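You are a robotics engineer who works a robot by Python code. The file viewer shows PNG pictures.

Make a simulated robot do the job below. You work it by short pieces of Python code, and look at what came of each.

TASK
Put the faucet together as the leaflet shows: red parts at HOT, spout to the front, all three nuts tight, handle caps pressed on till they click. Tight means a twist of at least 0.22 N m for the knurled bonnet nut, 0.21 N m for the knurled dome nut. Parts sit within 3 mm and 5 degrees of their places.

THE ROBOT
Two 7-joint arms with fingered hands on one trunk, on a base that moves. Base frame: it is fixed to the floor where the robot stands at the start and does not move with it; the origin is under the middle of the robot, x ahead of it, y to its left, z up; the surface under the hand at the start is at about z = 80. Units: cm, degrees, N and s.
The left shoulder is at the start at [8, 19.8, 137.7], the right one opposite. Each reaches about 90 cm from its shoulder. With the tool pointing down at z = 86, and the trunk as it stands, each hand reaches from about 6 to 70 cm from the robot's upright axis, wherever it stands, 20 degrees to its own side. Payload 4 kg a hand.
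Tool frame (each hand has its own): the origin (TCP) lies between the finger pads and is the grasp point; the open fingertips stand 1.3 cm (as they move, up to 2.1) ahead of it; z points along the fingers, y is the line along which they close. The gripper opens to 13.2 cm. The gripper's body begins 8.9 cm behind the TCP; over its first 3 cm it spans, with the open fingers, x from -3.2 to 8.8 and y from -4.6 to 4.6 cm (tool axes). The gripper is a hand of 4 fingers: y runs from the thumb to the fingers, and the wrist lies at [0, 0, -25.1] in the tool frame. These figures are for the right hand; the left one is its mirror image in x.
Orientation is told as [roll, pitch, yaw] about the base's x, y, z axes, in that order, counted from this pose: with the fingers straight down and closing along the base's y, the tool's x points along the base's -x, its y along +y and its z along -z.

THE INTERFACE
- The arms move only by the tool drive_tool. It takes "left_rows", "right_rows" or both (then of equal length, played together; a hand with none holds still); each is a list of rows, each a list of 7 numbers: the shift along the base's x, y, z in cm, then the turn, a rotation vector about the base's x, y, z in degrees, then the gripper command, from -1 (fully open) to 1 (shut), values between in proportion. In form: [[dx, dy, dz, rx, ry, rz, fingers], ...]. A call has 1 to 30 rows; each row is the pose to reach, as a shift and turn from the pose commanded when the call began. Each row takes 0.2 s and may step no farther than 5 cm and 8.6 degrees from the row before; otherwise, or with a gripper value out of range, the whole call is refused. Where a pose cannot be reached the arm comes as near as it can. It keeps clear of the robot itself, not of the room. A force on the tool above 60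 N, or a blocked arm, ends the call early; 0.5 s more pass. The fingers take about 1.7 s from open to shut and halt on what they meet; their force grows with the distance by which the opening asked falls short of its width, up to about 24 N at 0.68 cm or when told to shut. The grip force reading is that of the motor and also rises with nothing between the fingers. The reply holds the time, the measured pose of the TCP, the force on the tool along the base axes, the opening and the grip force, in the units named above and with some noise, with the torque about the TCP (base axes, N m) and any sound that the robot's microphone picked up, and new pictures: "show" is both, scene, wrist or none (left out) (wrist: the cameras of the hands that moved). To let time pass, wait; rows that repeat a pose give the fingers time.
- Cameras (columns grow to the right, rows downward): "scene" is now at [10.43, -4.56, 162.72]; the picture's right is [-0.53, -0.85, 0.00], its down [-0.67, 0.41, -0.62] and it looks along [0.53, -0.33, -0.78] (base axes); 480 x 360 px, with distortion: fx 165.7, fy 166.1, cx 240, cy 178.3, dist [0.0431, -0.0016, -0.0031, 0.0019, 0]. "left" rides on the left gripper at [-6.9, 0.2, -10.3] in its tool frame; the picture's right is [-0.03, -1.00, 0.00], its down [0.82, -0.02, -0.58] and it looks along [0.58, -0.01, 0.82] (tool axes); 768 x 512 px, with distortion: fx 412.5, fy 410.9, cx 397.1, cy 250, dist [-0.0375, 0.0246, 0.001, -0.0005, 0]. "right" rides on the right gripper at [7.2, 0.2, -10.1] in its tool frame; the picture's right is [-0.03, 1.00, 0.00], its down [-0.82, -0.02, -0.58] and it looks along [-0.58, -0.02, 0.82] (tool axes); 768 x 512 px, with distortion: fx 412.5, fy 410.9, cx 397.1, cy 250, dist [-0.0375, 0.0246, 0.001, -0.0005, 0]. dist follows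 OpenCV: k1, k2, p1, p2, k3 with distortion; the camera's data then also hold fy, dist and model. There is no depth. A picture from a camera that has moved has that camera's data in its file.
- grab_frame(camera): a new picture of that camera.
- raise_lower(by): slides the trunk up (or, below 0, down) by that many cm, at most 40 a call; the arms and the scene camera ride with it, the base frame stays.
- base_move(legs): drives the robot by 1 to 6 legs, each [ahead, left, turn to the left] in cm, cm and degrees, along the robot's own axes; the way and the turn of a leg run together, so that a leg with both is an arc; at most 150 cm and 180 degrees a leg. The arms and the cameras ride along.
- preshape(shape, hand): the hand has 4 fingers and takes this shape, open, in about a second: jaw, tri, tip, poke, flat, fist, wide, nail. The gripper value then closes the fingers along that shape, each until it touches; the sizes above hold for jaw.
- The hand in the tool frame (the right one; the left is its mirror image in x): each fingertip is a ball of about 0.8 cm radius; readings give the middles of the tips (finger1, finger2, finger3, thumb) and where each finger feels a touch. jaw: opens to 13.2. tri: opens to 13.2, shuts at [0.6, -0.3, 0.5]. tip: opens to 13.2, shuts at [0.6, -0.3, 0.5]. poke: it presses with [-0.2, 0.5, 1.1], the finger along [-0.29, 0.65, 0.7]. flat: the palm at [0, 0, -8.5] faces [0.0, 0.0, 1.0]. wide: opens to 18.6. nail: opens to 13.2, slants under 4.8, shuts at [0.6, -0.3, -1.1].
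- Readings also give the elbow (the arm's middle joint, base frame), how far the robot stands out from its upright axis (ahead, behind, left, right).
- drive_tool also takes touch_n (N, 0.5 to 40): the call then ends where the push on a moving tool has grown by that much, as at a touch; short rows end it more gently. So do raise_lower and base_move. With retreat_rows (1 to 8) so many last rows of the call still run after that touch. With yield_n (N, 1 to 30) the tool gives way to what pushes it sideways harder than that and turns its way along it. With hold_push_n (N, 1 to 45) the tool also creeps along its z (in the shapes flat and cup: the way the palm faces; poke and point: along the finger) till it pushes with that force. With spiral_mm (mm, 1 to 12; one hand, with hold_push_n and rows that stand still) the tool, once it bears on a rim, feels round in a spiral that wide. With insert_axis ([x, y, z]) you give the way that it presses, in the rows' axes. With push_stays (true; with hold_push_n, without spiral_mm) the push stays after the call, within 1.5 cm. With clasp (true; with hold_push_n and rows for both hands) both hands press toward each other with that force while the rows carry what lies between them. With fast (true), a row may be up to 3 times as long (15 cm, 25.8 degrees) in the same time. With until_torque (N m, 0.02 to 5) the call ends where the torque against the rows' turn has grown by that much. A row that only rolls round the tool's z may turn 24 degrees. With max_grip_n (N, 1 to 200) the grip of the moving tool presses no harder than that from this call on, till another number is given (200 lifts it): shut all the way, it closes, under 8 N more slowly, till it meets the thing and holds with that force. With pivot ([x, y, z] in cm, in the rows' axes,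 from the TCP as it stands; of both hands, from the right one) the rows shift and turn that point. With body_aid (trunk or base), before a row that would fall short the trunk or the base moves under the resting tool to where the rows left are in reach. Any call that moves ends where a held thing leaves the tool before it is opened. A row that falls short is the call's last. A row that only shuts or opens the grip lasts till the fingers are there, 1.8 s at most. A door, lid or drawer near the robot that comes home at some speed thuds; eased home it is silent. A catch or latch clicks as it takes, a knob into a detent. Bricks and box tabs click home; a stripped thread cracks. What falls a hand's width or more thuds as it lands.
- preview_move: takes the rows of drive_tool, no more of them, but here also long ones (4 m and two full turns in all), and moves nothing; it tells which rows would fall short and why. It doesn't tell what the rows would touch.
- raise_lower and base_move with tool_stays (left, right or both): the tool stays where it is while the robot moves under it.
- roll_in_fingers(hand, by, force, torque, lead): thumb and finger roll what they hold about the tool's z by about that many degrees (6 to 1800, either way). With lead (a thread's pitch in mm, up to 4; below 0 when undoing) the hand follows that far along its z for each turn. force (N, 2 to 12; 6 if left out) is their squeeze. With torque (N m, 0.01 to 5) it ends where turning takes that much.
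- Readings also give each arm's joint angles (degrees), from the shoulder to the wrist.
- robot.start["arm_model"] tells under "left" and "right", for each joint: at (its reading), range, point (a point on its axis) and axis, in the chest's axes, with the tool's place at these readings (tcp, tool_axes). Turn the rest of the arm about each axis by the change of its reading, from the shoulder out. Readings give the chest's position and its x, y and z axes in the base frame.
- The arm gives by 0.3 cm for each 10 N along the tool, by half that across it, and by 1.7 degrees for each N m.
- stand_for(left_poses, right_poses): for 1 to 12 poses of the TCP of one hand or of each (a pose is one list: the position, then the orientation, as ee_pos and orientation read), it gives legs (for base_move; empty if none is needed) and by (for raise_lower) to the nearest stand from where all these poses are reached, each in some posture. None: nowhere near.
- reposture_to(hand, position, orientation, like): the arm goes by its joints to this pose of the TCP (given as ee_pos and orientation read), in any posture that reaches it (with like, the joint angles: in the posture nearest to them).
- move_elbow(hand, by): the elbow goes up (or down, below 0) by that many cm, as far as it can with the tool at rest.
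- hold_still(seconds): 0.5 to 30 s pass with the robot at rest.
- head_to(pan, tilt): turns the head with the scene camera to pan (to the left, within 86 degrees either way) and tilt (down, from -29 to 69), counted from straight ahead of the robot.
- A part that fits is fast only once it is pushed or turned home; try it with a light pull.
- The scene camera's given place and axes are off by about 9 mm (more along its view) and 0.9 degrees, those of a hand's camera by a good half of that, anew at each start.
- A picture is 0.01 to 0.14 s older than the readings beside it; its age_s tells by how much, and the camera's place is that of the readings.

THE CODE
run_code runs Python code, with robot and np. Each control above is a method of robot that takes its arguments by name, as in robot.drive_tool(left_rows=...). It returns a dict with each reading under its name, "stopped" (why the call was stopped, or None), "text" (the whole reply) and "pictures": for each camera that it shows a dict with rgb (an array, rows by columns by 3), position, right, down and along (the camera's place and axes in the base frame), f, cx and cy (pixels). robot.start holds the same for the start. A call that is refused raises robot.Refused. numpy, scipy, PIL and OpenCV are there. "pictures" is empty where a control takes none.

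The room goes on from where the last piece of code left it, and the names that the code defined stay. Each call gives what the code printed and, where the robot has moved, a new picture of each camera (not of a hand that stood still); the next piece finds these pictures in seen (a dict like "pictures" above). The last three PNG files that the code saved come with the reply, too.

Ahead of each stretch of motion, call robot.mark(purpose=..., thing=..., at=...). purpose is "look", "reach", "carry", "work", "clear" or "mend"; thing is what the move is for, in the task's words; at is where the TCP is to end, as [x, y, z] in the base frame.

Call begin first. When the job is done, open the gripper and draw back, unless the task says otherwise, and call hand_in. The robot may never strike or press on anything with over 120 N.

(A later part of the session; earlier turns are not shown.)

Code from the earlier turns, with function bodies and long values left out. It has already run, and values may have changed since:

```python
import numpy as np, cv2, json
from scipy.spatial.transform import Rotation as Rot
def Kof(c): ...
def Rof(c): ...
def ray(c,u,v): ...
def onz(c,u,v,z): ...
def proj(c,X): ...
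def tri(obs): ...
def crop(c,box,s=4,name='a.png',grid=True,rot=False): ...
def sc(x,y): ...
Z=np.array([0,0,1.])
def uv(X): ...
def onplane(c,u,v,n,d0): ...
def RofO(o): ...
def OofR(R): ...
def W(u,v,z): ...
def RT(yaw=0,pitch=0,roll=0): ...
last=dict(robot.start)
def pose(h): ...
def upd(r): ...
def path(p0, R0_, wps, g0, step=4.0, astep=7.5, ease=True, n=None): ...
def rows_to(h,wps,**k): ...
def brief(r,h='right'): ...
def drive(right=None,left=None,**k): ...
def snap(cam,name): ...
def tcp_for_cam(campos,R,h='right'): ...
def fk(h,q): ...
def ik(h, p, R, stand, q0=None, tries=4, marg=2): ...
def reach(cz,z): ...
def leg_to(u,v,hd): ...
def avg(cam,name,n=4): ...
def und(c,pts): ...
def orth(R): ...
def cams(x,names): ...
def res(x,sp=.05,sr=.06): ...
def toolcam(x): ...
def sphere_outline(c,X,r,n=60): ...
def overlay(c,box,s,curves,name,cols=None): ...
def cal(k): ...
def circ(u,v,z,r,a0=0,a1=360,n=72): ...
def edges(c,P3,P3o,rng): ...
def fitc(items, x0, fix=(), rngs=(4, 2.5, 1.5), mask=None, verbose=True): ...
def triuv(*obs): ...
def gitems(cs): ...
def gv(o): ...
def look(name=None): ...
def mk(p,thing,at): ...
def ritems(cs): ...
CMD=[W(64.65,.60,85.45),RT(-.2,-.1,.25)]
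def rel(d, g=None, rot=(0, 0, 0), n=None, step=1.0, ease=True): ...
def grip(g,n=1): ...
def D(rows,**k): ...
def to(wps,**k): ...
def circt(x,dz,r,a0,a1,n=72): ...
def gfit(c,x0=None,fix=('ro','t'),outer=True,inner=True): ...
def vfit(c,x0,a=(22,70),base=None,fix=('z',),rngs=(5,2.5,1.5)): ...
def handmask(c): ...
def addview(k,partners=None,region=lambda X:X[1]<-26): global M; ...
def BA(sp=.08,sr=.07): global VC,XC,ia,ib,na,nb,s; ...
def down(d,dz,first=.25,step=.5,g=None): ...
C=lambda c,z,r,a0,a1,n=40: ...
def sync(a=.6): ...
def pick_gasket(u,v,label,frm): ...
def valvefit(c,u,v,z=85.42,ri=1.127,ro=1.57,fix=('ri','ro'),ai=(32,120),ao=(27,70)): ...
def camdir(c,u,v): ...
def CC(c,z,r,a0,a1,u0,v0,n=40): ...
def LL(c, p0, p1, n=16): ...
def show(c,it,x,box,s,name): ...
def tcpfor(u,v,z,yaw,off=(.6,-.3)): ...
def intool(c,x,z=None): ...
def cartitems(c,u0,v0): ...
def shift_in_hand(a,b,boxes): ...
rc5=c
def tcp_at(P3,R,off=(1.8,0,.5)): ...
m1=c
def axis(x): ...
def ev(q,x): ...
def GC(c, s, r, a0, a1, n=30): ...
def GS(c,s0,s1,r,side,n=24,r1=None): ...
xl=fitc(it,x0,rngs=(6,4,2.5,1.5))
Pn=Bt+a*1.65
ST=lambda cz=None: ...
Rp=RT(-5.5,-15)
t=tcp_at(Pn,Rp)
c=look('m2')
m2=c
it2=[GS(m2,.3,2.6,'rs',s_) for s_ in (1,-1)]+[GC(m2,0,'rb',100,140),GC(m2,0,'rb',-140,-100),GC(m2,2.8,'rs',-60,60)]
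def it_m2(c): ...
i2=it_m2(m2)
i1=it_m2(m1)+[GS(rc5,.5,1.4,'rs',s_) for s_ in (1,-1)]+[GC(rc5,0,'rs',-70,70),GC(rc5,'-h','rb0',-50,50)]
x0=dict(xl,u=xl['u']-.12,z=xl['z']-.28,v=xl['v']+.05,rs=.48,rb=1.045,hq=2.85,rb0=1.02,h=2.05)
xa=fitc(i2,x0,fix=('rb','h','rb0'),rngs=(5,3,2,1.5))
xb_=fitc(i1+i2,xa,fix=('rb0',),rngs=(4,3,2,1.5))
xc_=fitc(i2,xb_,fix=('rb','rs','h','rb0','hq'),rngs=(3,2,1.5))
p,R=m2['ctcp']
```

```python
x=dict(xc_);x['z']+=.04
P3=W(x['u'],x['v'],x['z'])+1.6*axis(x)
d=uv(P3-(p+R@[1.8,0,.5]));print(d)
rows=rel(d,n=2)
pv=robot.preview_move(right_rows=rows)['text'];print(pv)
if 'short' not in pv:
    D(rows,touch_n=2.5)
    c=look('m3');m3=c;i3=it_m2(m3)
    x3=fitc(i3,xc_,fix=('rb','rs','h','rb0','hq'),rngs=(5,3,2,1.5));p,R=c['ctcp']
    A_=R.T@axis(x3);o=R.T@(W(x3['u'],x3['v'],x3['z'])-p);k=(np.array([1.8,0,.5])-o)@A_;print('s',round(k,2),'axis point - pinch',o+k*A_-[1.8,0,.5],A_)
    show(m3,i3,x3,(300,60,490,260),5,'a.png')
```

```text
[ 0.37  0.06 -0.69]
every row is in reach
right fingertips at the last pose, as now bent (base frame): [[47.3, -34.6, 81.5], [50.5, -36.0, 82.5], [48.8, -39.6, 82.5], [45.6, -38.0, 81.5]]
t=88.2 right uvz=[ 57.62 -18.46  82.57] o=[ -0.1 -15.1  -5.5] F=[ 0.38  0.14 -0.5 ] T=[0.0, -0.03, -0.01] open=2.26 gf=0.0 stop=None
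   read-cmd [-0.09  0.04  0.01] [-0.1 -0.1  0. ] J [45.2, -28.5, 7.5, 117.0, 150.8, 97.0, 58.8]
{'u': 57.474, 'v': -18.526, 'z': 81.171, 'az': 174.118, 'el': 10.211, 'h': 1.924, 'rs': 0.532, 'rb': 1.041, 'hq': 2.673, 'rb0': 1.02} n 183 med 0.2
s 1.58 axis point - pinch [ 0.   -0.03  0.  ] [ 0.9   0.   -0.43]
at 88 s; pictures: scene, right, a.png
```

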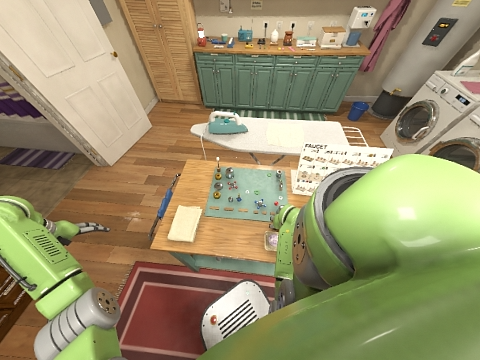

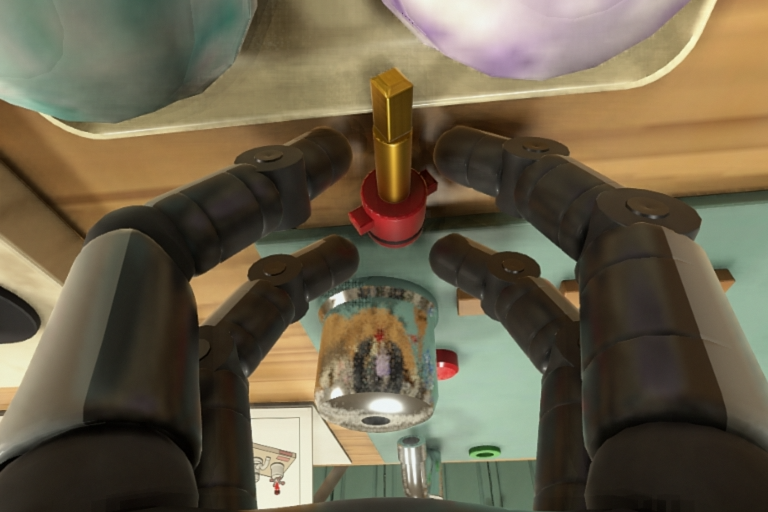

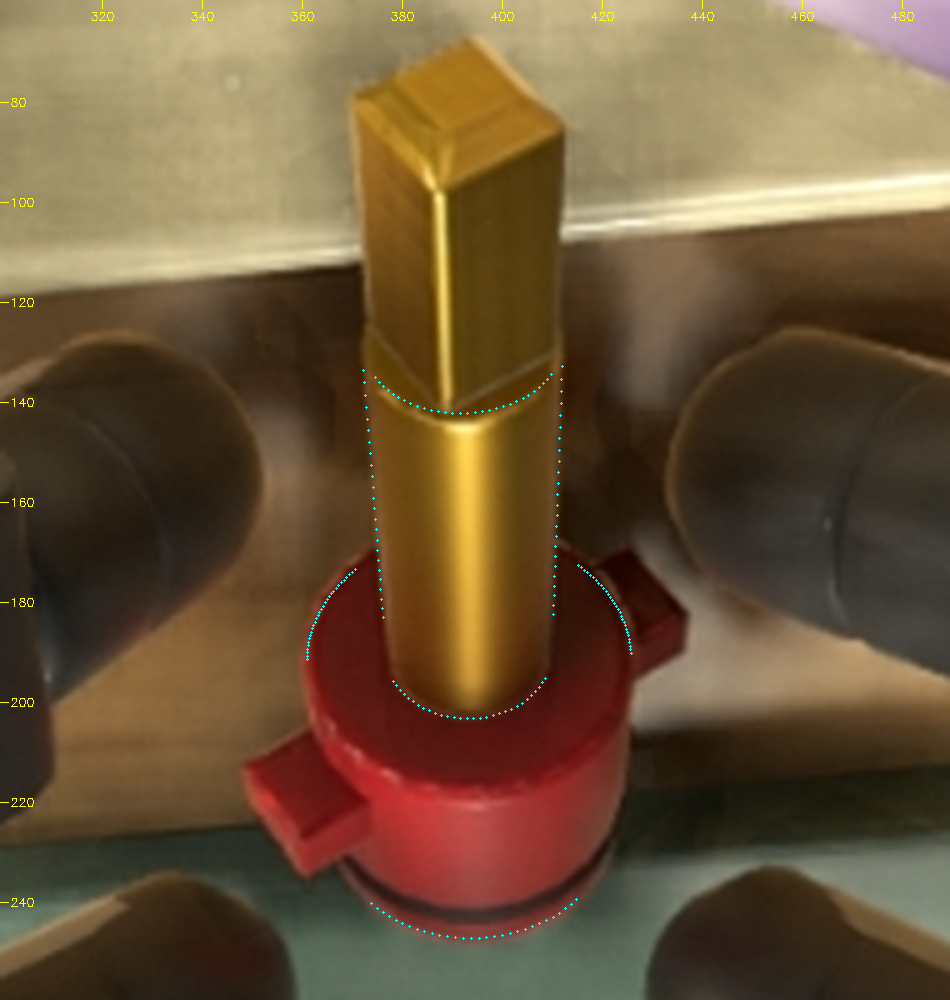

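```python
D(grip(1),max_grip_n=4)
print(last['right_fingertips'])
c=look('m4');m4=c;print(shift_in_hand(m3,m4,[(368,64,415,125),(346,205,375,238)]))
crop(c,(300,60,490,280),5,'a.png')
Rst=Rot.from_rotvec(np.radians(110)*Z).as_matrix()@RT(0,60)
pp=uv(pose('right')[0])
ts=tcp_at((54,-2,86.5),Rst)
rows=to([(pp+[0,0.3,3.5],RT(-5.5,-12)),(pp+[0,5,6.5],Rot.from_rotvec(np.radians(25)*Z).as_matrix()@RT(0,5)),(ts,Rst)],step=3,astep=8)
print(len(rows),robot.preview_move(right_rows=rows)['text'])
```

```text
t=89.5 right uvz=[ 57.6  -18.45  82.62] o=[ -0.1 -15.2  -5.5] F=[ 0.35 -0.09  1.4 ] T=[-0.02, -0.05, 0.01] open=0.33 gf=4.0 stop=None
   read-cmd [-0.11  0.05  0.06] [-0.1 -0.2  0. ] J [45.2, -28.6, 7.5, 117.1, 150.9, 97.0, 58.8]
    right_touch: [[1.69, 0.53, 0.32], [-1.33, 0.92, 1.4], [-1.42, -0.87, 1.41], [1.66, -0.36, 0.3]]
[[1.79, 1.01, 0.59], [-1.84, 1.03, 0.63], [-1.78, -0.93, 0.58], [1.88, -0.97, 0.53]]
[(3.5, 8.0, 0.68), (0.25, 0.5, 0.69)]
20 every row is in reach
right fingertips at the last pose, as now bent (base frame): [[49.1, -20.2, 86.4], [49.1, -18.5, 83.2], [51.1, -18.5, 83.2], [51.1, -20.2, 86.5]]
at 89 s; pictures: scene, right, a.png
```

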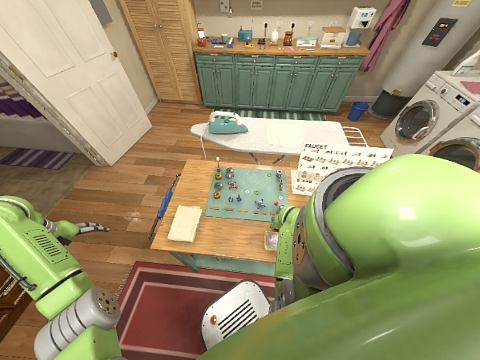

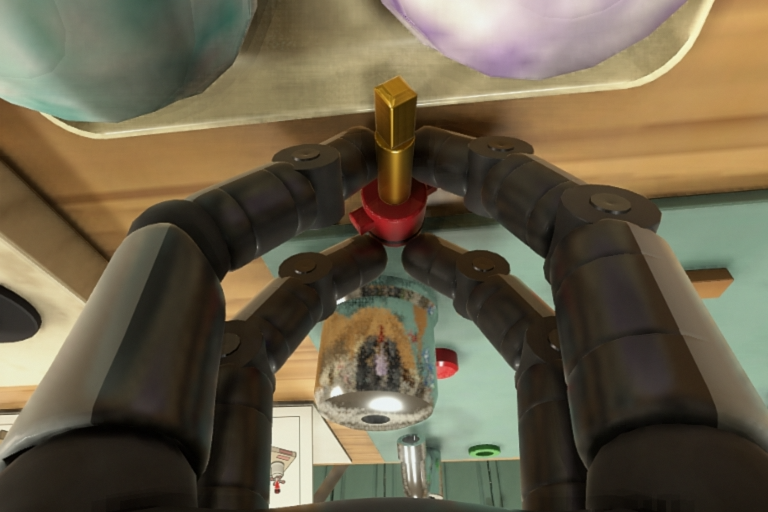

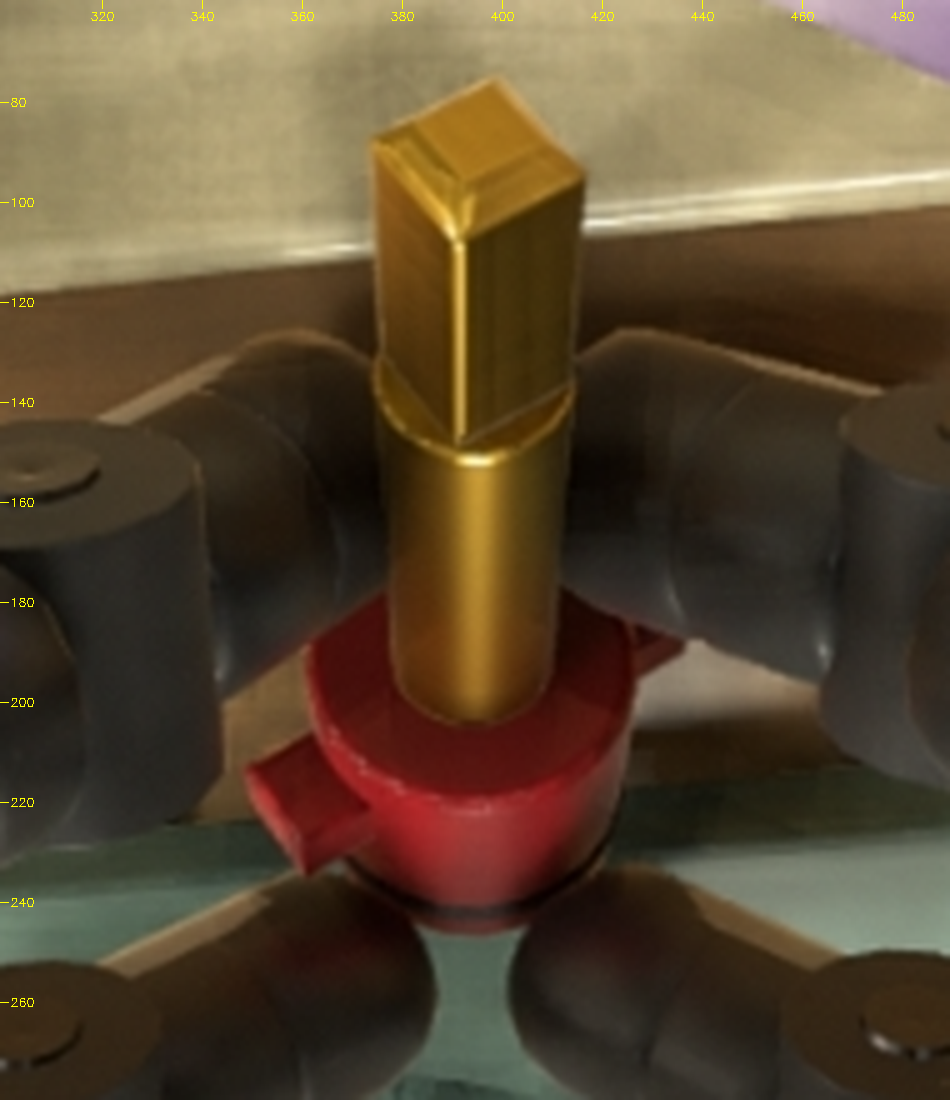

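```python
i4=[GS(m4,.4,2.5,'rs',s_) for s_ in (1,-1)]+[GC(m4,-.05,'rb',85,110),GC(m4,-.05,'rb',-110,-85),GC(m4,0,'rs',-65,65),GC(m4,'hq','rs',-60,60),GC(m4,'-h','rb0',-25,25)]
def rep(c,x):
    p,R=c['ctcp'];A_=R.T@axis(x);o=R.T@(W(x['u'],x['v'],x['z'])-p);k=(np.array([1.8,0,.5])-o)@A_;print('s',round(k,2),'axis point - pinch',o+k*A_-[1.8,0,.5],A_)
x4=fitc(i4,dict(x3,el=14,z=x3['z']+.12,v=x3['v']+.04),fix=('rb','rs','h','rb0','hq'),rngs=(5,3,2,1.5));rep(m4,x4)
# corner points
print('lug corners')
triuv(('m1',352.0,111.6),('m2',354.4,206.2),('m3',347.9,213.7),('rc5',460.7,30))
triuv(('m1',361.2,119.2),('m2',366.2,218.6),('m3',359.3,227),('rc5',466.8,40.2))
triuv(('m1',361.2,127.8),('m2',366.6,226.2),('m3',360.3,234.7),('rc5',460.6,49.6))
print('square corner');triuv(('m1',380.8,37.5),('m2',394,136.7),('m3',388.5,140.5))
print(uv(m3['position']),uv(m4['position']),uv(m3['ctcp'][0]),uv(m4['ctcp'][0]))
show(m4,i4,x4,(340,60,450,260),5,'a.png')
```

```text
{'u': 57.597, 'v': -18.502, 'z': 81.168, 'az': 173.292, 'el': 13.501, 'h': 1.924, 'rs': 0.532, 'rb': 1.041, 'hq': 2.673, 'rb0': 1.02} n 188 med 0.24
s 1.71 axis point - pinch [-0.03  0.01 -0.06] [ 0.88  0.02 -0.48]
lug corners
[ 57.73 -19.99  81.97] [array([ 1.4, -4.2]), array([0.2, 1.5]), array([0., 3.]), array([-1.8, -0. ])]
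[ 57.95 -19.63  82.35] [array([ 1.4, -3. ]), array([-0.3,  1. ]), array([0.6, 2.4]), array([-1.6, -0.3])]
[ 58.4  -19.7   82.27] [array([ 1.8, -3. ]), array([-0.3,  0.9]), array([0.2, 2.4]), array([-1.7, -0.4])]
square corner
[ 55.15 -18.42  81.84] [array([ 2. , -0.2]), array([-1.4, -0.7]), array([-1.2,  1. ])]
[ 48.63 -17.48  91.09] [ 48.62 -17.47  91.13] [ 57.54 -18.49  82.4 ] [ 57.53 -18.47  82.46]
at 89 s; pictures: a.png
```

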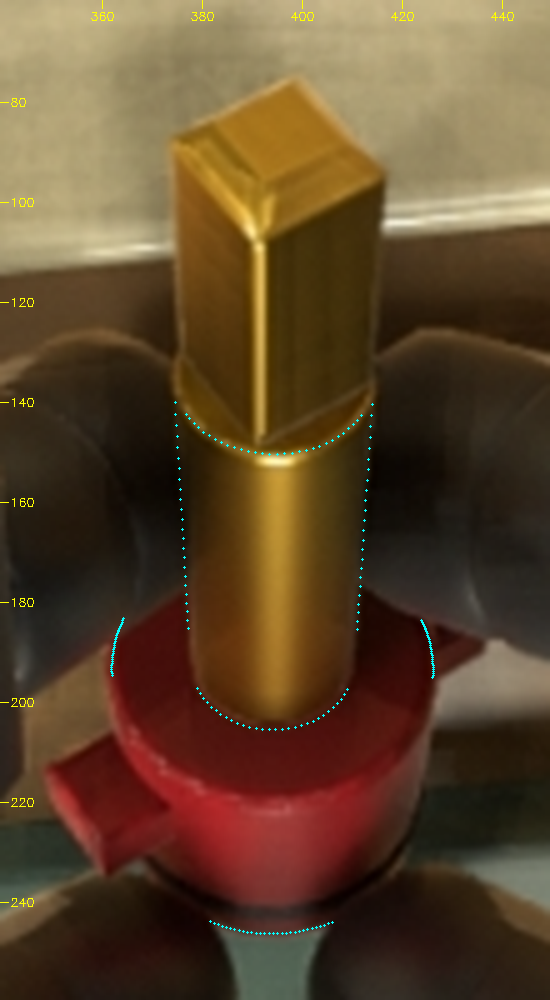

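```python
for i in range(2):
    r=upd(robot.hold_still(seconds=1));c=look()
    print(r['t'],r['right_fingertips'],r.get('right_touch'),r['right_wrist_force'],shift_in_hand(m4,c,[(370,70,420,125),(346,205,375,238)]))
```

```text
90.5 [[1.79, 1.01, 0.59], [-1.78, 0.96, 0.51], [-1.76, -0.82, 0.5], [1.88, -0.9, 0.52]] [[1.7, 0.42, 0.26], [-1.43, 0.79, 1.43], [-1.37, -0.83, 1.46], [1.64, -0.45, 0.28]] [1.1, 0.1, 2.1] [(-1.0, 2.25, 0.87), (-0.25, 0.0, 0.86)]
91.5 [[1.79, 1.01, 0.59], [-1.81, 0.82, 0.48], [-1.84, -0.8, 0.51], [1.88, -0.9, 0.52]] [[1.72, 0.46, 0.38], [-1.39, 0.77, 1.35], [-1.42, -0.76, 1.27], [1.69, -0.45, 0.38]] [1.3, -0.2, 4.0] [(-1.25, 8.0, 0.59), (-0.25, -1.0, 0.66)]
at 91 s; pictures: scene
```

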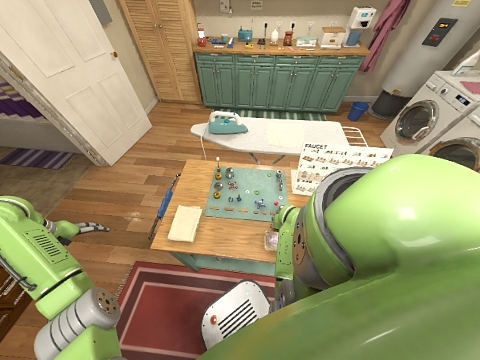

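```python
m5=c
rc1,rc2,rc3,g1,g2,g3,r1c=[cal(k) for k in ('rc1','rc2','rc3','g1','g2','g3','r1')]
def fitsingle(c,u,v,verbose=True):
    it=[GS(c,-1.4,-.25,'rb',s_) for s_ in (1,-1)]+[GS(c,1.1,2.5,'rs',s_) for s_ in (1,-1)]+[GC(c,'-h','rb0',-50,50)]
    x=fitc(it,dict(u=u,v=v,z=83.05,az=0,el=90,rb=1.02,rs=.49,h=2.15,rb0=1.0),fix=('z','az','el','h','rb0'),rngs=(4,2.5,1.5));return x,it
for c_ in (r1c,rc1,rc2,rc3): x,it=fitsingle(c_,71.03,3.64)
show(rc3,it,x,(430,375,520,512),7,'a.png')
for c_ in (g1,g2):
    it=[GS(c_,1.1,2.5,'rs',s_) for s_ in (1,-1)]+[GC(c_,'-h','rb0',-50,50),GC(c_,-.05,'rb',110,145),GC(c_,-.05,'rb',-145,-110)]+[GS(c_,-1.8,-1.3,'rb',s_) for s_ in (1,-1)]
    x=fitc(it,dict(u=71.03,v=3.64,z=83.05,az=0,el=90,rb=1.02,rs=.49,h=2.15,rb0=1.0),fix=('z','az','el','h','rb0'),rngs=(4,2.5,1.5))
for c_ in (rc1,rc2,rc3):
    it=[GS(c_,1.2,2.5,'rs',s_) for s_ in (1,-1)]+[GC(c_,-.06,'rb',85,140),GC(c_,-.06,'rb',-140,-85),GC(c_,0,'rs',-50,50)]
    x=fitc(it,dict(u=62.52,v=-11.2,z=83.05,az=0,el=90,rb=1.02,rs=.49),fix=('z','az','el'),rngs=(4,2.5,1.5));print(intool(c_,x))
show(rc3,it,x,(340,70,450,230),6,'b.png')
crop(m5,(300,60,490,280),4,'c.png')
```

```text
{'u': 71.133, 'v': 3.752, 'z': 83.05, 'az': 0, 'el': 90, 'rb': 1.021, 'rs': 0.486, 'h': 2.15, 'rb0': 1.0} n 126 med 0.02
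{'u': 71.136, 'v': 3.749, 'z': 83.05, 'az': 0, 'el': 90, 'rb': 1.021, 'rs': 0.481, 'h': 2.15, 'rb0': 1.0} n 126 med 0.02
code45:16: RuntimeWarning: invalid value encountered in sqrt
  return o+np.outer(np.linspace(ev(s0,x),ev(s1,x),n),a)+rr*(k*e+side*np.sqrt(1-k*k)*f)
{'u': 71.135, 'v': 3.693, 'z': 83.05, 'az': 0, 'el': 90, 'rb': 1.022, 'rs': 0.482, 'h': 2.15, 'rb0': 1.0} n 126 med 0.0
{'u': 71.28, 'v': 3.776, 'z': 83.05, 'az': 0, 'el': 90, 'rb': 1.029, 'rs': 0.488, 'h': 2.15, 'rb0': 1.0} n 126 med 0.01
{'u': 71.07, 'v': 3.642, 'z': 83.05, 'az': 0, 'el': 90, 'rb': 1.039, 'rs': 0.483, 'h': 2.15, 'rb0': 1.0} n 174 med 0.08
{'u': 71.129, 'v': 3.682, 'z': 83.05, 'az': 0, 'el': 90, 'rb': 1.028, 'rs': 0.489, 'h': 2.15, 'rb0': 1.0} n 170 med 0.21
{'u': 62.535, 'v': -11.106, 'z': 83.05, 'az': 0, 'el': 90, 'rb': 1.02, 'rs': 0.507} n 137 med 0.03
[-0.36 -0.03  8.95]
{'u': 62.52, 'v': -11.198, 'z': 83.05, 'az': 0, 'el': 90, 'rb': 1.017, 'rs': 0.499} n 137 med 0.24
[ 0.67 -0.33  5.97]
{'u': 62.573, 'v': -11.225, 'z': 83.05, 'az': 0, 'el': 90, 'rb': 1.034, 'rs': 0.508} n 132 med 0.21
[ 1.67 -0.01  2.02]
at 91 s; pictures: a.png, b.png, c.png
```

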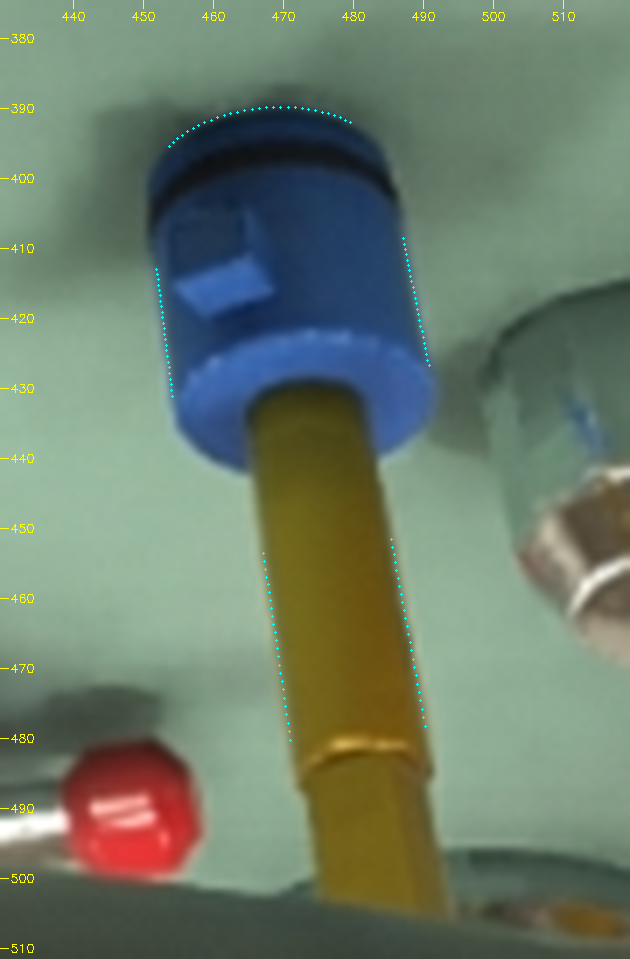

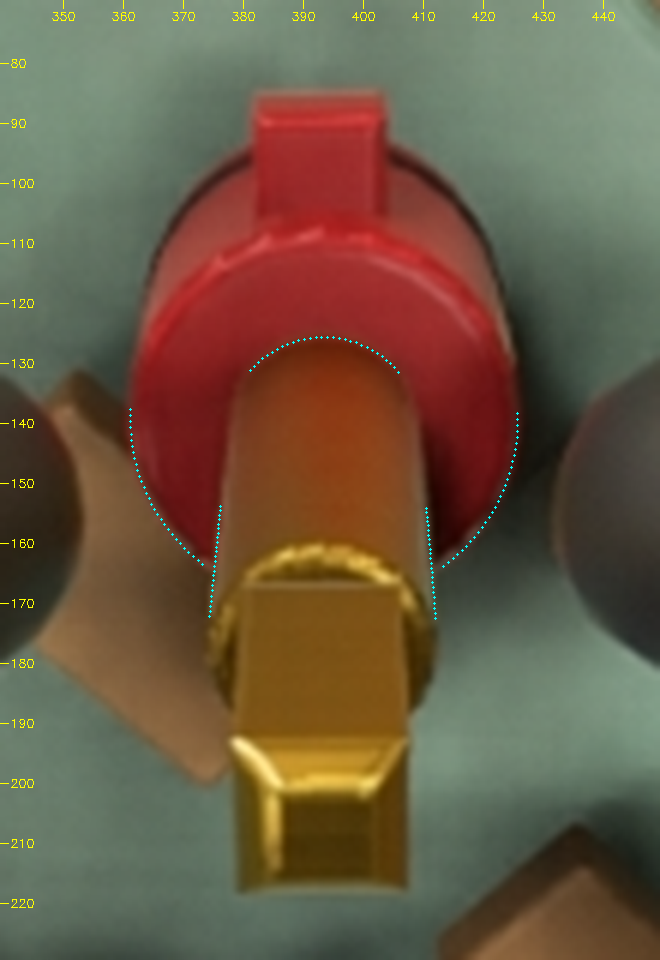

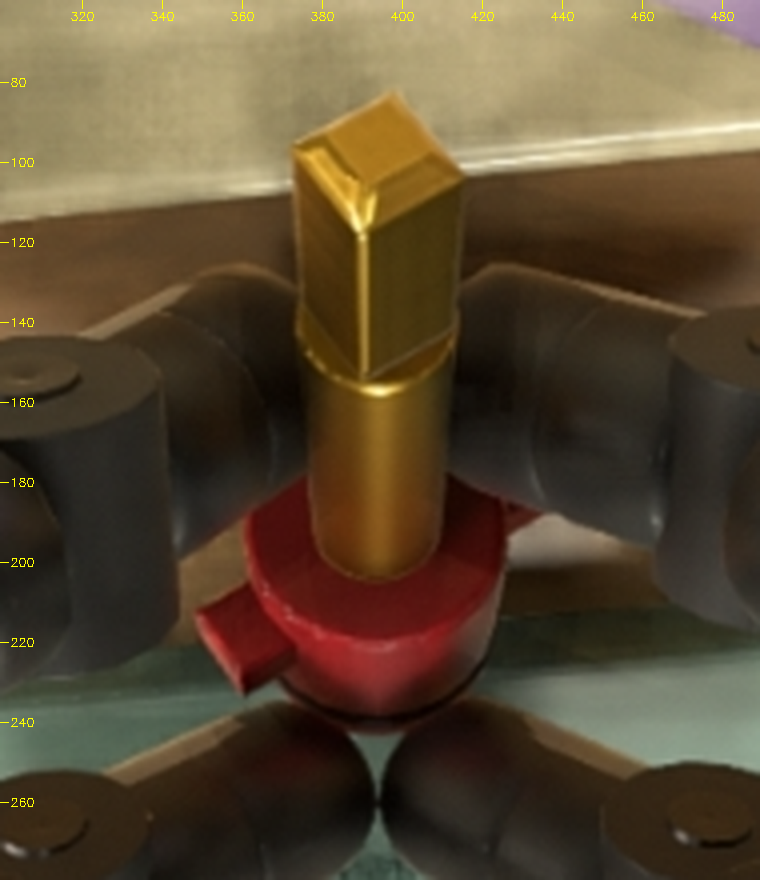

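```python
p,R=m3['ctcp']
D(grip(gv(2.0)))
d=uv(R@np.array([-.43,0,-.9]))*.32
D(rel(d,n=1))
c=look('m6');m6=c;i6=it_m2(m6)
x6=fitc(i6,dict(x3),fix=('rb','rs','h','rb0','hq'),rngs=(6,4,2,1.5));rep(m6,x6)
show(m6,i6,x6,(300,60,490,260),5,'a.png');print(last['right_fingertips'])
```

```text
t=92.6 right uvz=[ 57.53 -18.53  82.5 ] o=[ -0.2 -15.2  -5.4] F=[-0.3   0.53  0.4 ] T=[0.01, 0.02, 0.01] open=1.83 gf=0.1 stop=None
   read-cmd [-0.18 -0.03 -0.06] [-0.2 -0.2  0.1] J [45.2, -28.6, 7.5, 117.0, 150.9, 97.0, 58.8]
t=93.1 right uvz=[ 57.54 -18.42  82.75] o=[ -0.1 -15.2  -5.4] F=[-0.27 -0.42  0.  ] T=[0.02, 0.0, 0.02] open=1.87 gf=0.1 stop=None
   read-cmd [-0.23  0.09 -0.13] [-0.1 -0.2  0.1] J [45.3, -28.6, 7.8, 117.4, 150.6, 97.8, 58.4]
{'u': 57.58, 'v': -18.598, 'z': 80.968, 'az': 173.34, 'el': 11.673, 'h': 1.924, 'rs': 0.532, 'rb': 1.041, 'hq': 2.673, 'rb0': 1.02} n 179 med 0.22
s 1.7 axis point - pinch [0.22 0.02 0.44] [ 0.89  0.02 -0.45]
[[1.83, 1.85, 0.47], [-1.84, 1.81, 0.48], [-1.81, -1.88, 0.64], [1.89, -1.83, 0.45]]
at 93 s; pictures: scene, right, a.png
```

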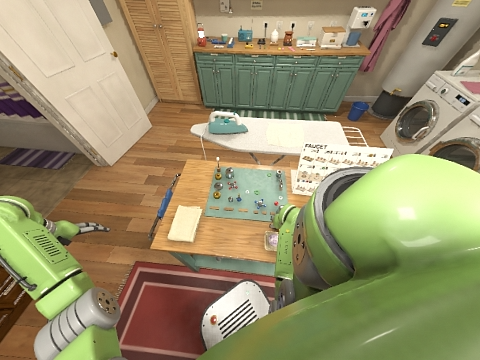

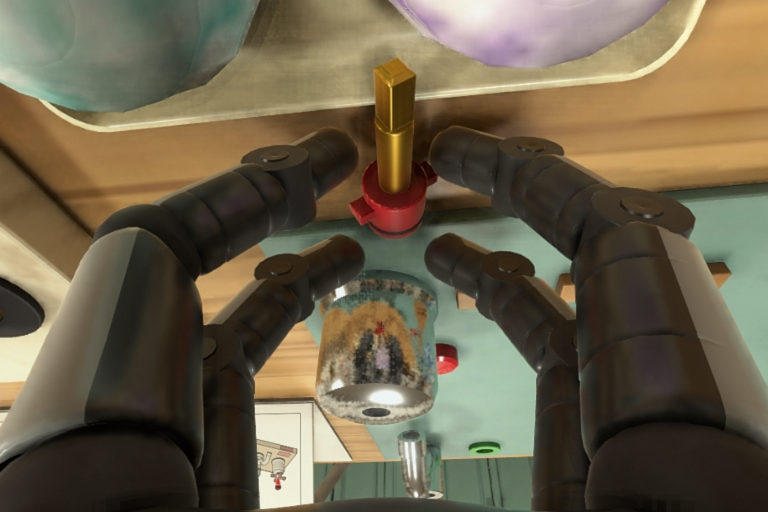

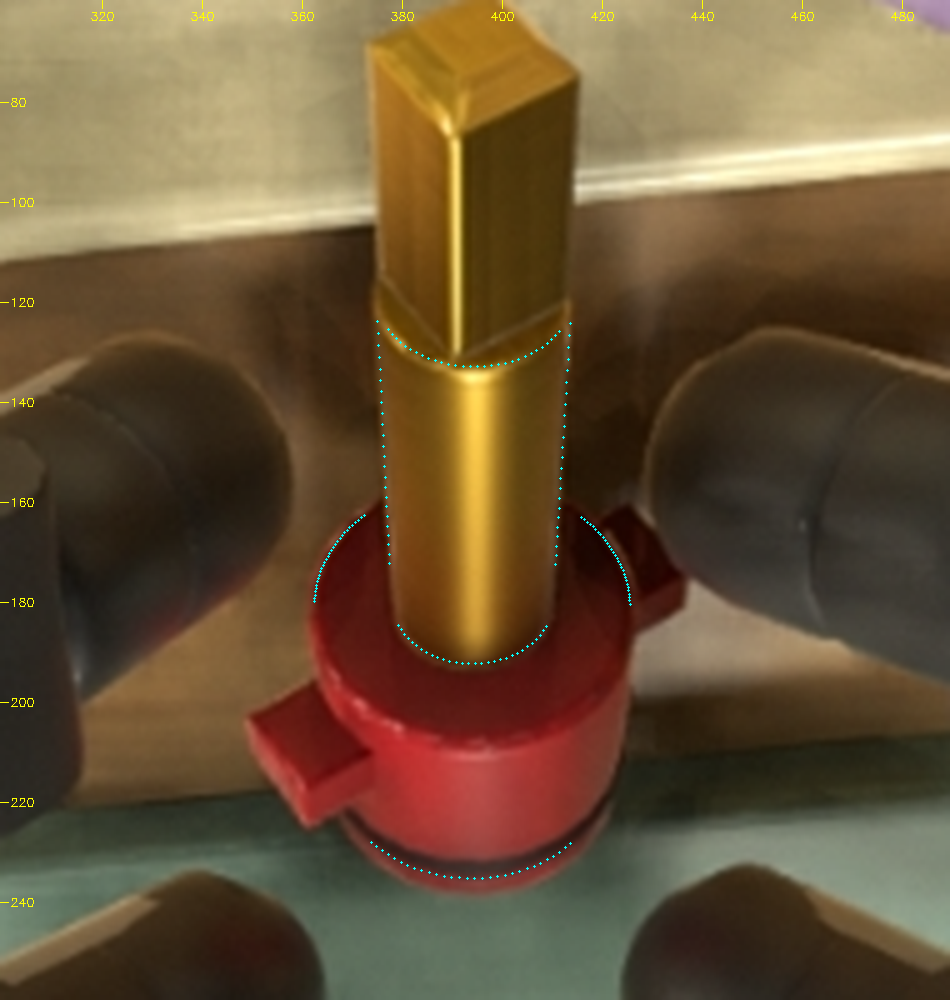

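```python
D(grip(gv(.5)),max_grip_n=3)
print(last['right_fingertips'])
c=look('m7');m7=c;print(shift_in_hand(m6,m7,[(368,56,417,115),(346,195,375,228)]))
crop(c,(300,50,490,280),4,'a.png')
```

```text
t=94.2 right uvz=[ 57.54 -18.43  82.73] o=[ -0.2 -15.2  -5.4] F=[0.03 0.22 0.3 ] T=[0.02, -0.03, -0.01] open=0.83 gf=2.9 stop=None
   read-cmd [-0.23  0.08 -0.15] [-0.2 -0.2  0.1] J [45.3, -28.6, 7.8, 117.4, 150.6, 97.7, 58.4]
    right_touch: [[1.89, 0.54, 0.54], -, -, [1.9, -0.46, 0.55]]
[[1.86, 1.04, 0.39], [-1.73, 0.68, 0.41], [-1.76, -0.68, 0.37], [1.99, -1.1, 0.5]]
[(-3.25, 3.0, 0.8), (-1.25, -0.25, 0.77)]
at 94 s; pictures: scene, right, a.png
```

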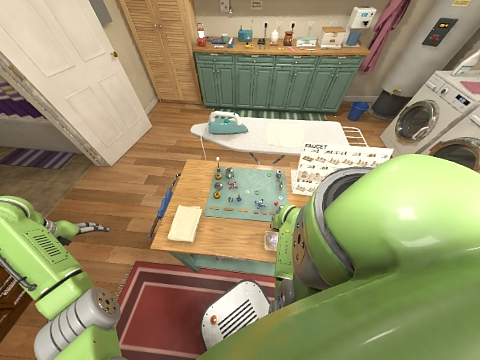

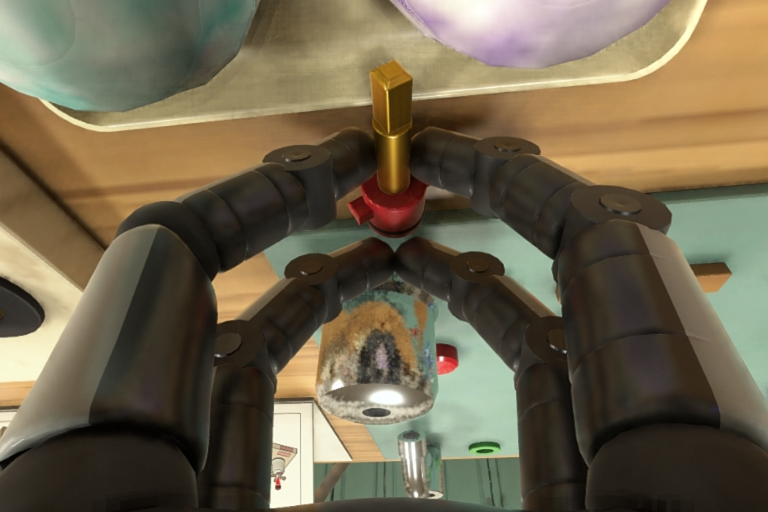

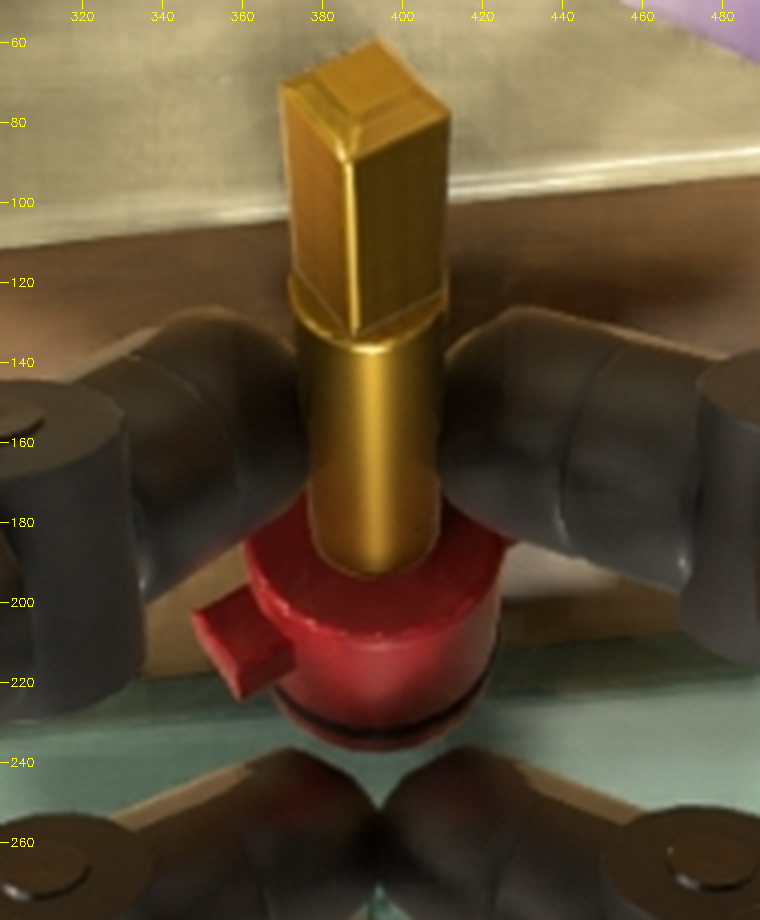

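```python
sync(.5)
Rst=Rot.from_rotvec(np.radians(105)*Z).as_matrix()@RT(0,57)
pp=uv(CMD[0]);ts=tcp_at((54,-2,85.3),Rst)
rows=to([(pp+[0,0.3,3.0],RT(-5.5,-12)),(pp+[-.5,5,5],Rot.from_rotvec(np.radians(28)*Z).as_matrix()@RT(0,8)),(ts,Rst)],step=3,astep=8.3)
pv=robot.preview_move(right_rows=rows)['text'];print(len(rows),pv)
if 'short' not in pv:
    mk('mend','stand the red cartridge up',W(*ts))
    D(rows)
    print(last['right_fingertips'])
    c=look('m8');m8=c;print(shift_in_hand(m7,m8,[(368,56,417,115),(346,195,375,228)]))
    crop(c,(300,50,490,280),4,'a.png')
```

```text
18 every row is in reach
right fingertips at the last pose, as now bent (base frame): [[49.1, -20.1, 85.3], [49.6, -18.1, 82.3], [51.0, -18.3, 82.3], [51.2, -20.4, 85.4]]
t=98.6 right uvz=[53.57 -0.83 84.16] o=[  0.4  56.7 105.3] F=[-0.14  0.38 -0.3 ] T=[-0.01, 0.0, 0.0] open=0.77 gf=2.9 stop=None
   read-cmd [-0.07 -0.19  0.1 ] [ 0.4 -0.3  0.3] J [-25.9, -6.0, 40.4, 38.5, 74.1, 157.5, -22.7]
    right_touch: [[1.78, 0.46, 0.5], -, -, [1.96, -0.45, 0.42]]
[[1.76, 1.16, 0.49], [-1.73, 0.68, 0.41], [-1.76, -0.68, 0.37], [1.99, -1.1, 0.5]]
[(3.0, 3.5, 0.38), (1.0, -1.25, 0.55)]
at 99 s; pictures: scene, right, a.png
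```

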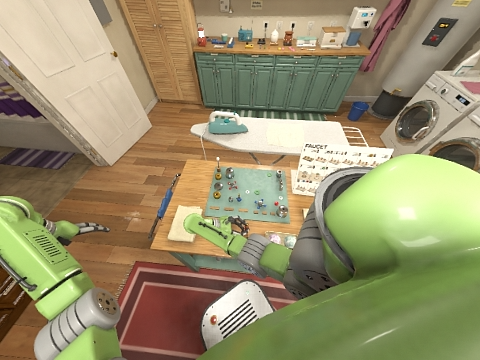

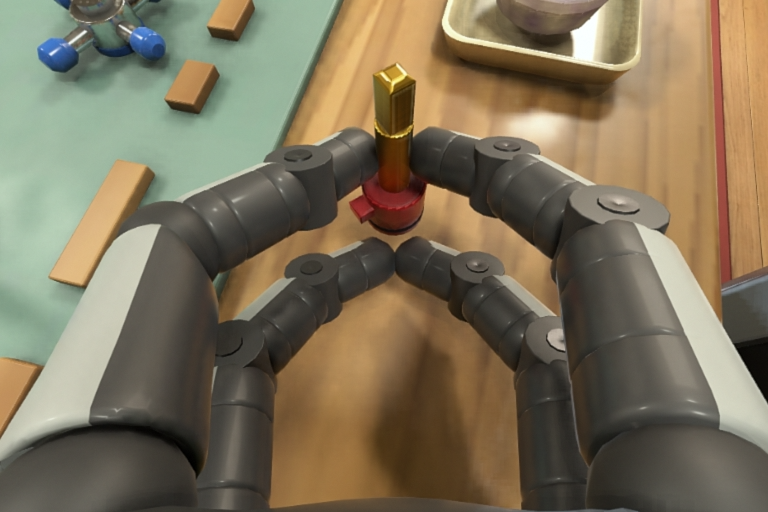

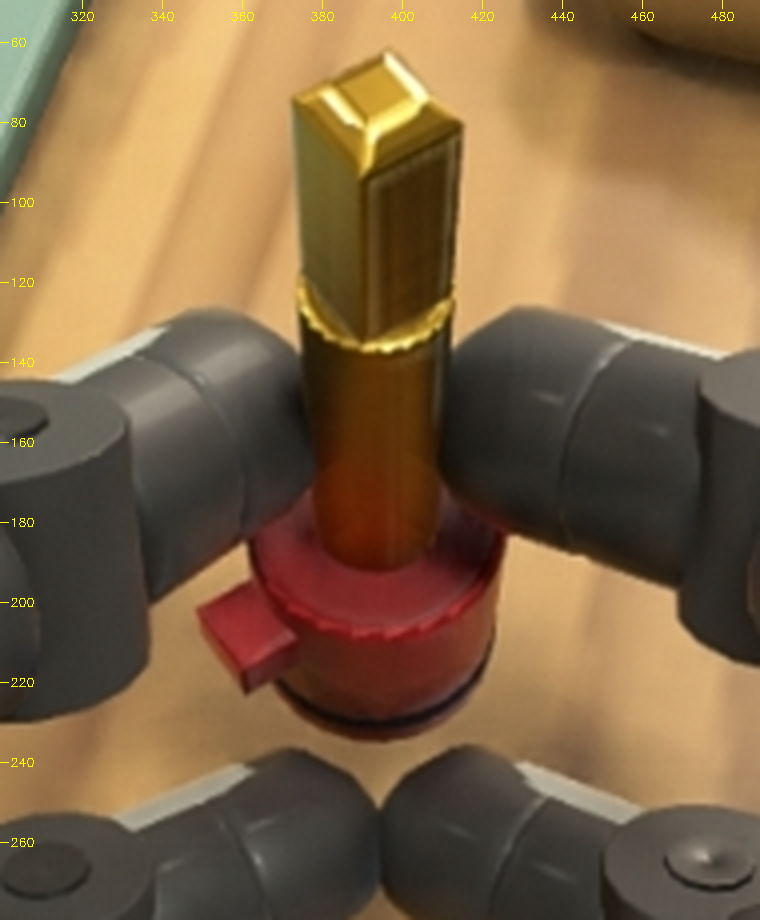

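```python
D(down((0,0),2.0,first=.5,step=.25),touch_n=2)
c=look('m9');print(shift_in_hand(m8,c,[(368,56,417,115),(346,195,375,228)]))
if last['stopped'] and 'force on the tool' in last['stopped']:
    D(grip(gv(2.6)))
    c=look('m10');crop(c,(300,50,490,280),4,'a.png')
```

```text
t=100.4 right uvz=[53.86 -0.67 82.66] o=[  0.5  56.7 105.3] F=[0.03 0.22 1.5 ] T=[0.01, 0.02, -0.01] open=0.73 gf=3.1 stop=stopped in row 7 (right hand): the force on the tool changed by as much as was asked; the commanded pose now lies on the row's line, as far along as the tool got
   read-cmd [0. 0. 0.] [0. 0. 0.] J [-25.8, -2.7, 34.9, 38.4, 79.3, 152.2, -16.7]
    right_touch: [[1.83, 0.52, 0.55], -, -, [1.88, -0.51, 0.51]]
    stopped in row 7 (right hand): the force on the tool changed by as much as was asked; the commanded pose now lies on the row's line, as far along as the tool got
[(0.0, 0.0, 0.95), (0.0, 0.0, 0.88)]
t=101.9 right uvz=[53.84 -0.69 82.68] o=[  0.4  56.7 105.2] F=[ 0.44 -0.05 -0.3 ] T=[0.02, -0.01, 0.03] open=2.6 gf=0.2 stop=None
   read-cmd [-0.02 -0.02  0.02] [-0.1  0.  -0.1] J [-25.8, -2.7, 34.9, 38.4, 79.3, 152.2, -16.7]
at 102 s; pictures: scene, right, a.png
```

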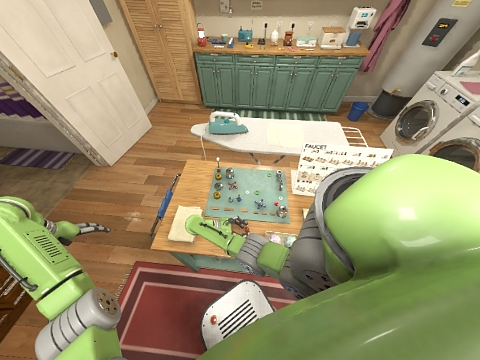

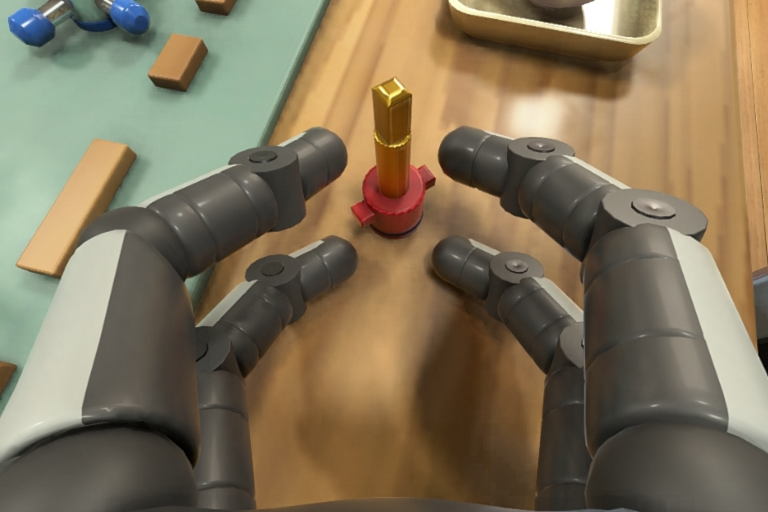

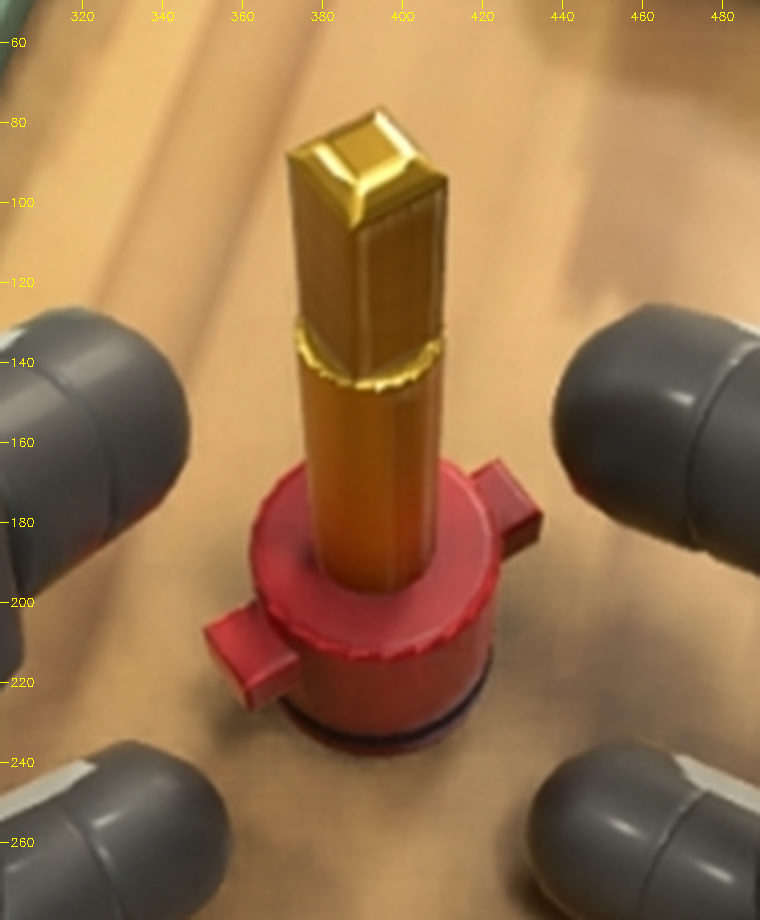

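```python
m10=c
def cart_items(c):
    return [GS(c,1.0,2.5,'rs',s_) for s_ in (1,-1)]+[GC(c,0,'rs',-50,50),GC(c,'-h','rb0',-30,30),GC(c,-.05,'rb',-45,45),GC(c,-.05,'rb',140,155,12),GC(c,-.05,'rb',-135,-95)]
q=uv(onz(c,391,188,82.2));print(q)
it=cart_items(c)
x=fitc(it,dict(u=q[0],v=q[1],z=82.2,az=0,el=90,rb=1.022,rs=.5,h=2.15,rb0=1.0),fix=('az','el','rb','rb0'),rngs=(5,3,1.5))
show(c,it,x,(340,60,450,250),5,'a.png')
zl=x['z']-.45
Lp=[uv(onz(c,*p,zl)) for p in [(350.4,207.2),(361.5,219),(424.2,164.3),(435,177.2)]]
dl=(Lp[2]+Lp[3]-Lp[0]-Lp[1])/2;print(Lp,dl,np.linalg.norm(dl),np.degrees(np.arctan2(dl[1],dl[0])),np.mean(Lp,0))
Sq=[uv(onz(c,*p,x['z']+4.1)) for p in [(371.3,88),(394,76.3),(411.3,93.5),(388,105.5)]];print(Sq,[np.degrees(np.arctan2(*(Sq[i]-Sq[i-1])[1::-1])) for i in range(4)],[np.linalg.norm(Sq[i]-Sq[i-1]) for i in range(4)])
XR=x
```

```text
[54.35 -1.79 82.2 ]
{'u': 54.315, 'v': -1.953, 'z': 82.134, 'az': 0, 'el': 90, 'rb': 1.022, 'rs': 0.5, 'h': 2.172, 'rb0': 1.0} n 176 med 0.03
[array([55.56, -1.04, 81.68]), array([55.08, -0.71, 81.68]), array([53.55, -3.28, 81.68]), array([53.08, -2.86, 81.68])] [-2.   -2.19  0.  ] 2.9725914617755804 -132.41062593450363 [54.32 -1.97 81.68]
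[array([54.84, -2.08, 86.23]), array([54.4 , -2.57, 86.23]), array([53.87, -2.15, 86.23]), array([54.32, -1.67, 86.23])] [np.float64(-38.59165941024505), np.float64(-131.79535016077875), np.float64(141.68290981224362), np.float64(47.386710258441155)] [np.float64(0.6659536280090088), np.float64(0.6517306708221292), np.float64(0.6755155623426735), np.float64(0.6555635051733519)]
at 102 s; pictures: a.png
```

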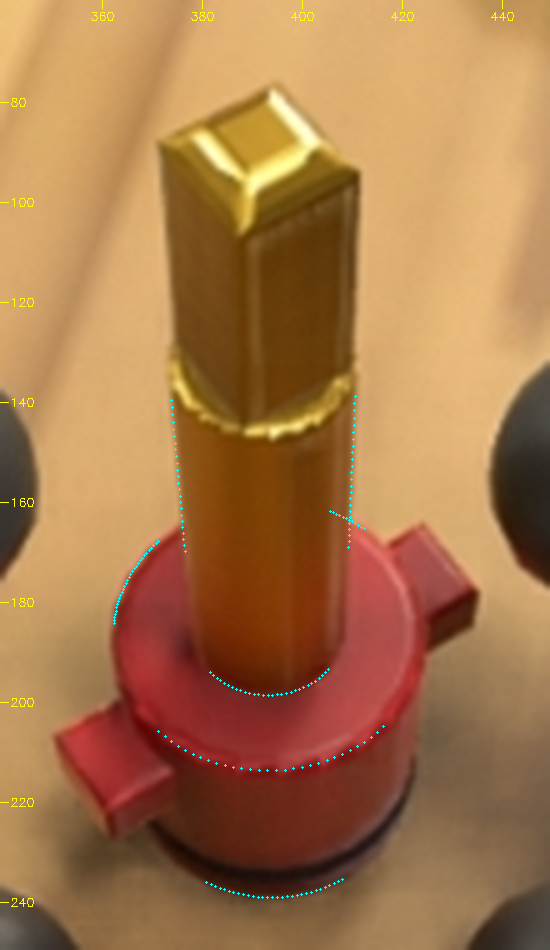

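```python
sync(.5)
Rv=RT(47.8)
rows=to([(uv(CMD[0])+[0,0,3.5],None),(tcp_at((54.32,-1.96,88.8),Rot.from_rotvec(np.radians(80)*Z).as_matrix()@RT(0,32)),Rot.from_rotvec(np.radians(80)*Z).as_matrix()@RT(0,32)),(tcp_at((54.32,-1.96,88.0),Rv),Rv,gv(2.0))],step=2,astep=8)
pv=robot.preview_move(right_rows=rows)['text'];print(len(rows),pv)
def sqfit(c,u,v,z,ph,fix=('z','az','el'),held=False):
    it=[GS(c,1.2,2.5,'rs',s_) for s_ in (1,-1) if not held]+[GC(c,-.06,'rb',60 if held else 85,140 if not held else 95),GC(c,-.06,'rb',-140 if not held else -95,-60 if held else -85),GC(c,0,'rs',-50,50)]
    it+=[LL(c,(-1.5,-.24,'z-hl'),(-1.5,.24,'z-hl')),LL(c,(-1.42,'wl','z-.5'),(-1.15,'wl','z-.5')),LL(c,(-1.42,'-wl','z-.5'),(-1.15,'-wl','z-.5'))]
    x=fitc(it,dict(u=u,v=v,z=z,az=0,el=90,rb=1.022,rs=.5,ph=ph,hl=1.05,wl=.33),fix=fix,rngs=(5,3,1.5));return x,it
if 'short' not in pv:
    mk('reach','red cartridge',W(*tcp_at((54.32,-1.96,85.7),Rv)))
    D(rows)
    c=look('n1');x,it=sqfit(c,54.32,-1.96,82.13,47.8);print(intool(c,x,x['z']+3.55));show(c,it,x,(345,50,445,190),7,'a.png')
```

```text
14 every row is in reach
right fingertips at the last pose, as now bent (base frame): [[49.3, -18.4, 87.9], [52.5, -16.8, 87.9], [54.4, -20.3, 87.9], [51.2, -22.1, 87.9]]
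t=105.2 right uvz=[55.39 -0.64 88.43] o=[-0.1  0.2 47.5] F=[-0.79  0.14  0.1 ] T=[-0.01, 0.0, -0.04] open=1.9 gf=0.1 stop=None
   read-cmd [-0.14 -0.02 -0.07] [-0.1  0.2 -0.3] J [6.8, -20.7, 23.2, 107.1, 124.8, 141.6, 18.6]
{'u': 54.38, 'v': -2.146, 'z': 82.13, 'az': 0, 'el': 90, 'rb': 1.037, 'rs': 0.494, 'ph': 47.068, 'hl': 0.88, 'wl': 0.336} n 184 med 0.09
[ 1.91 -0.07  2.81]
at 105 s; pictures: scene, right, a.png
```

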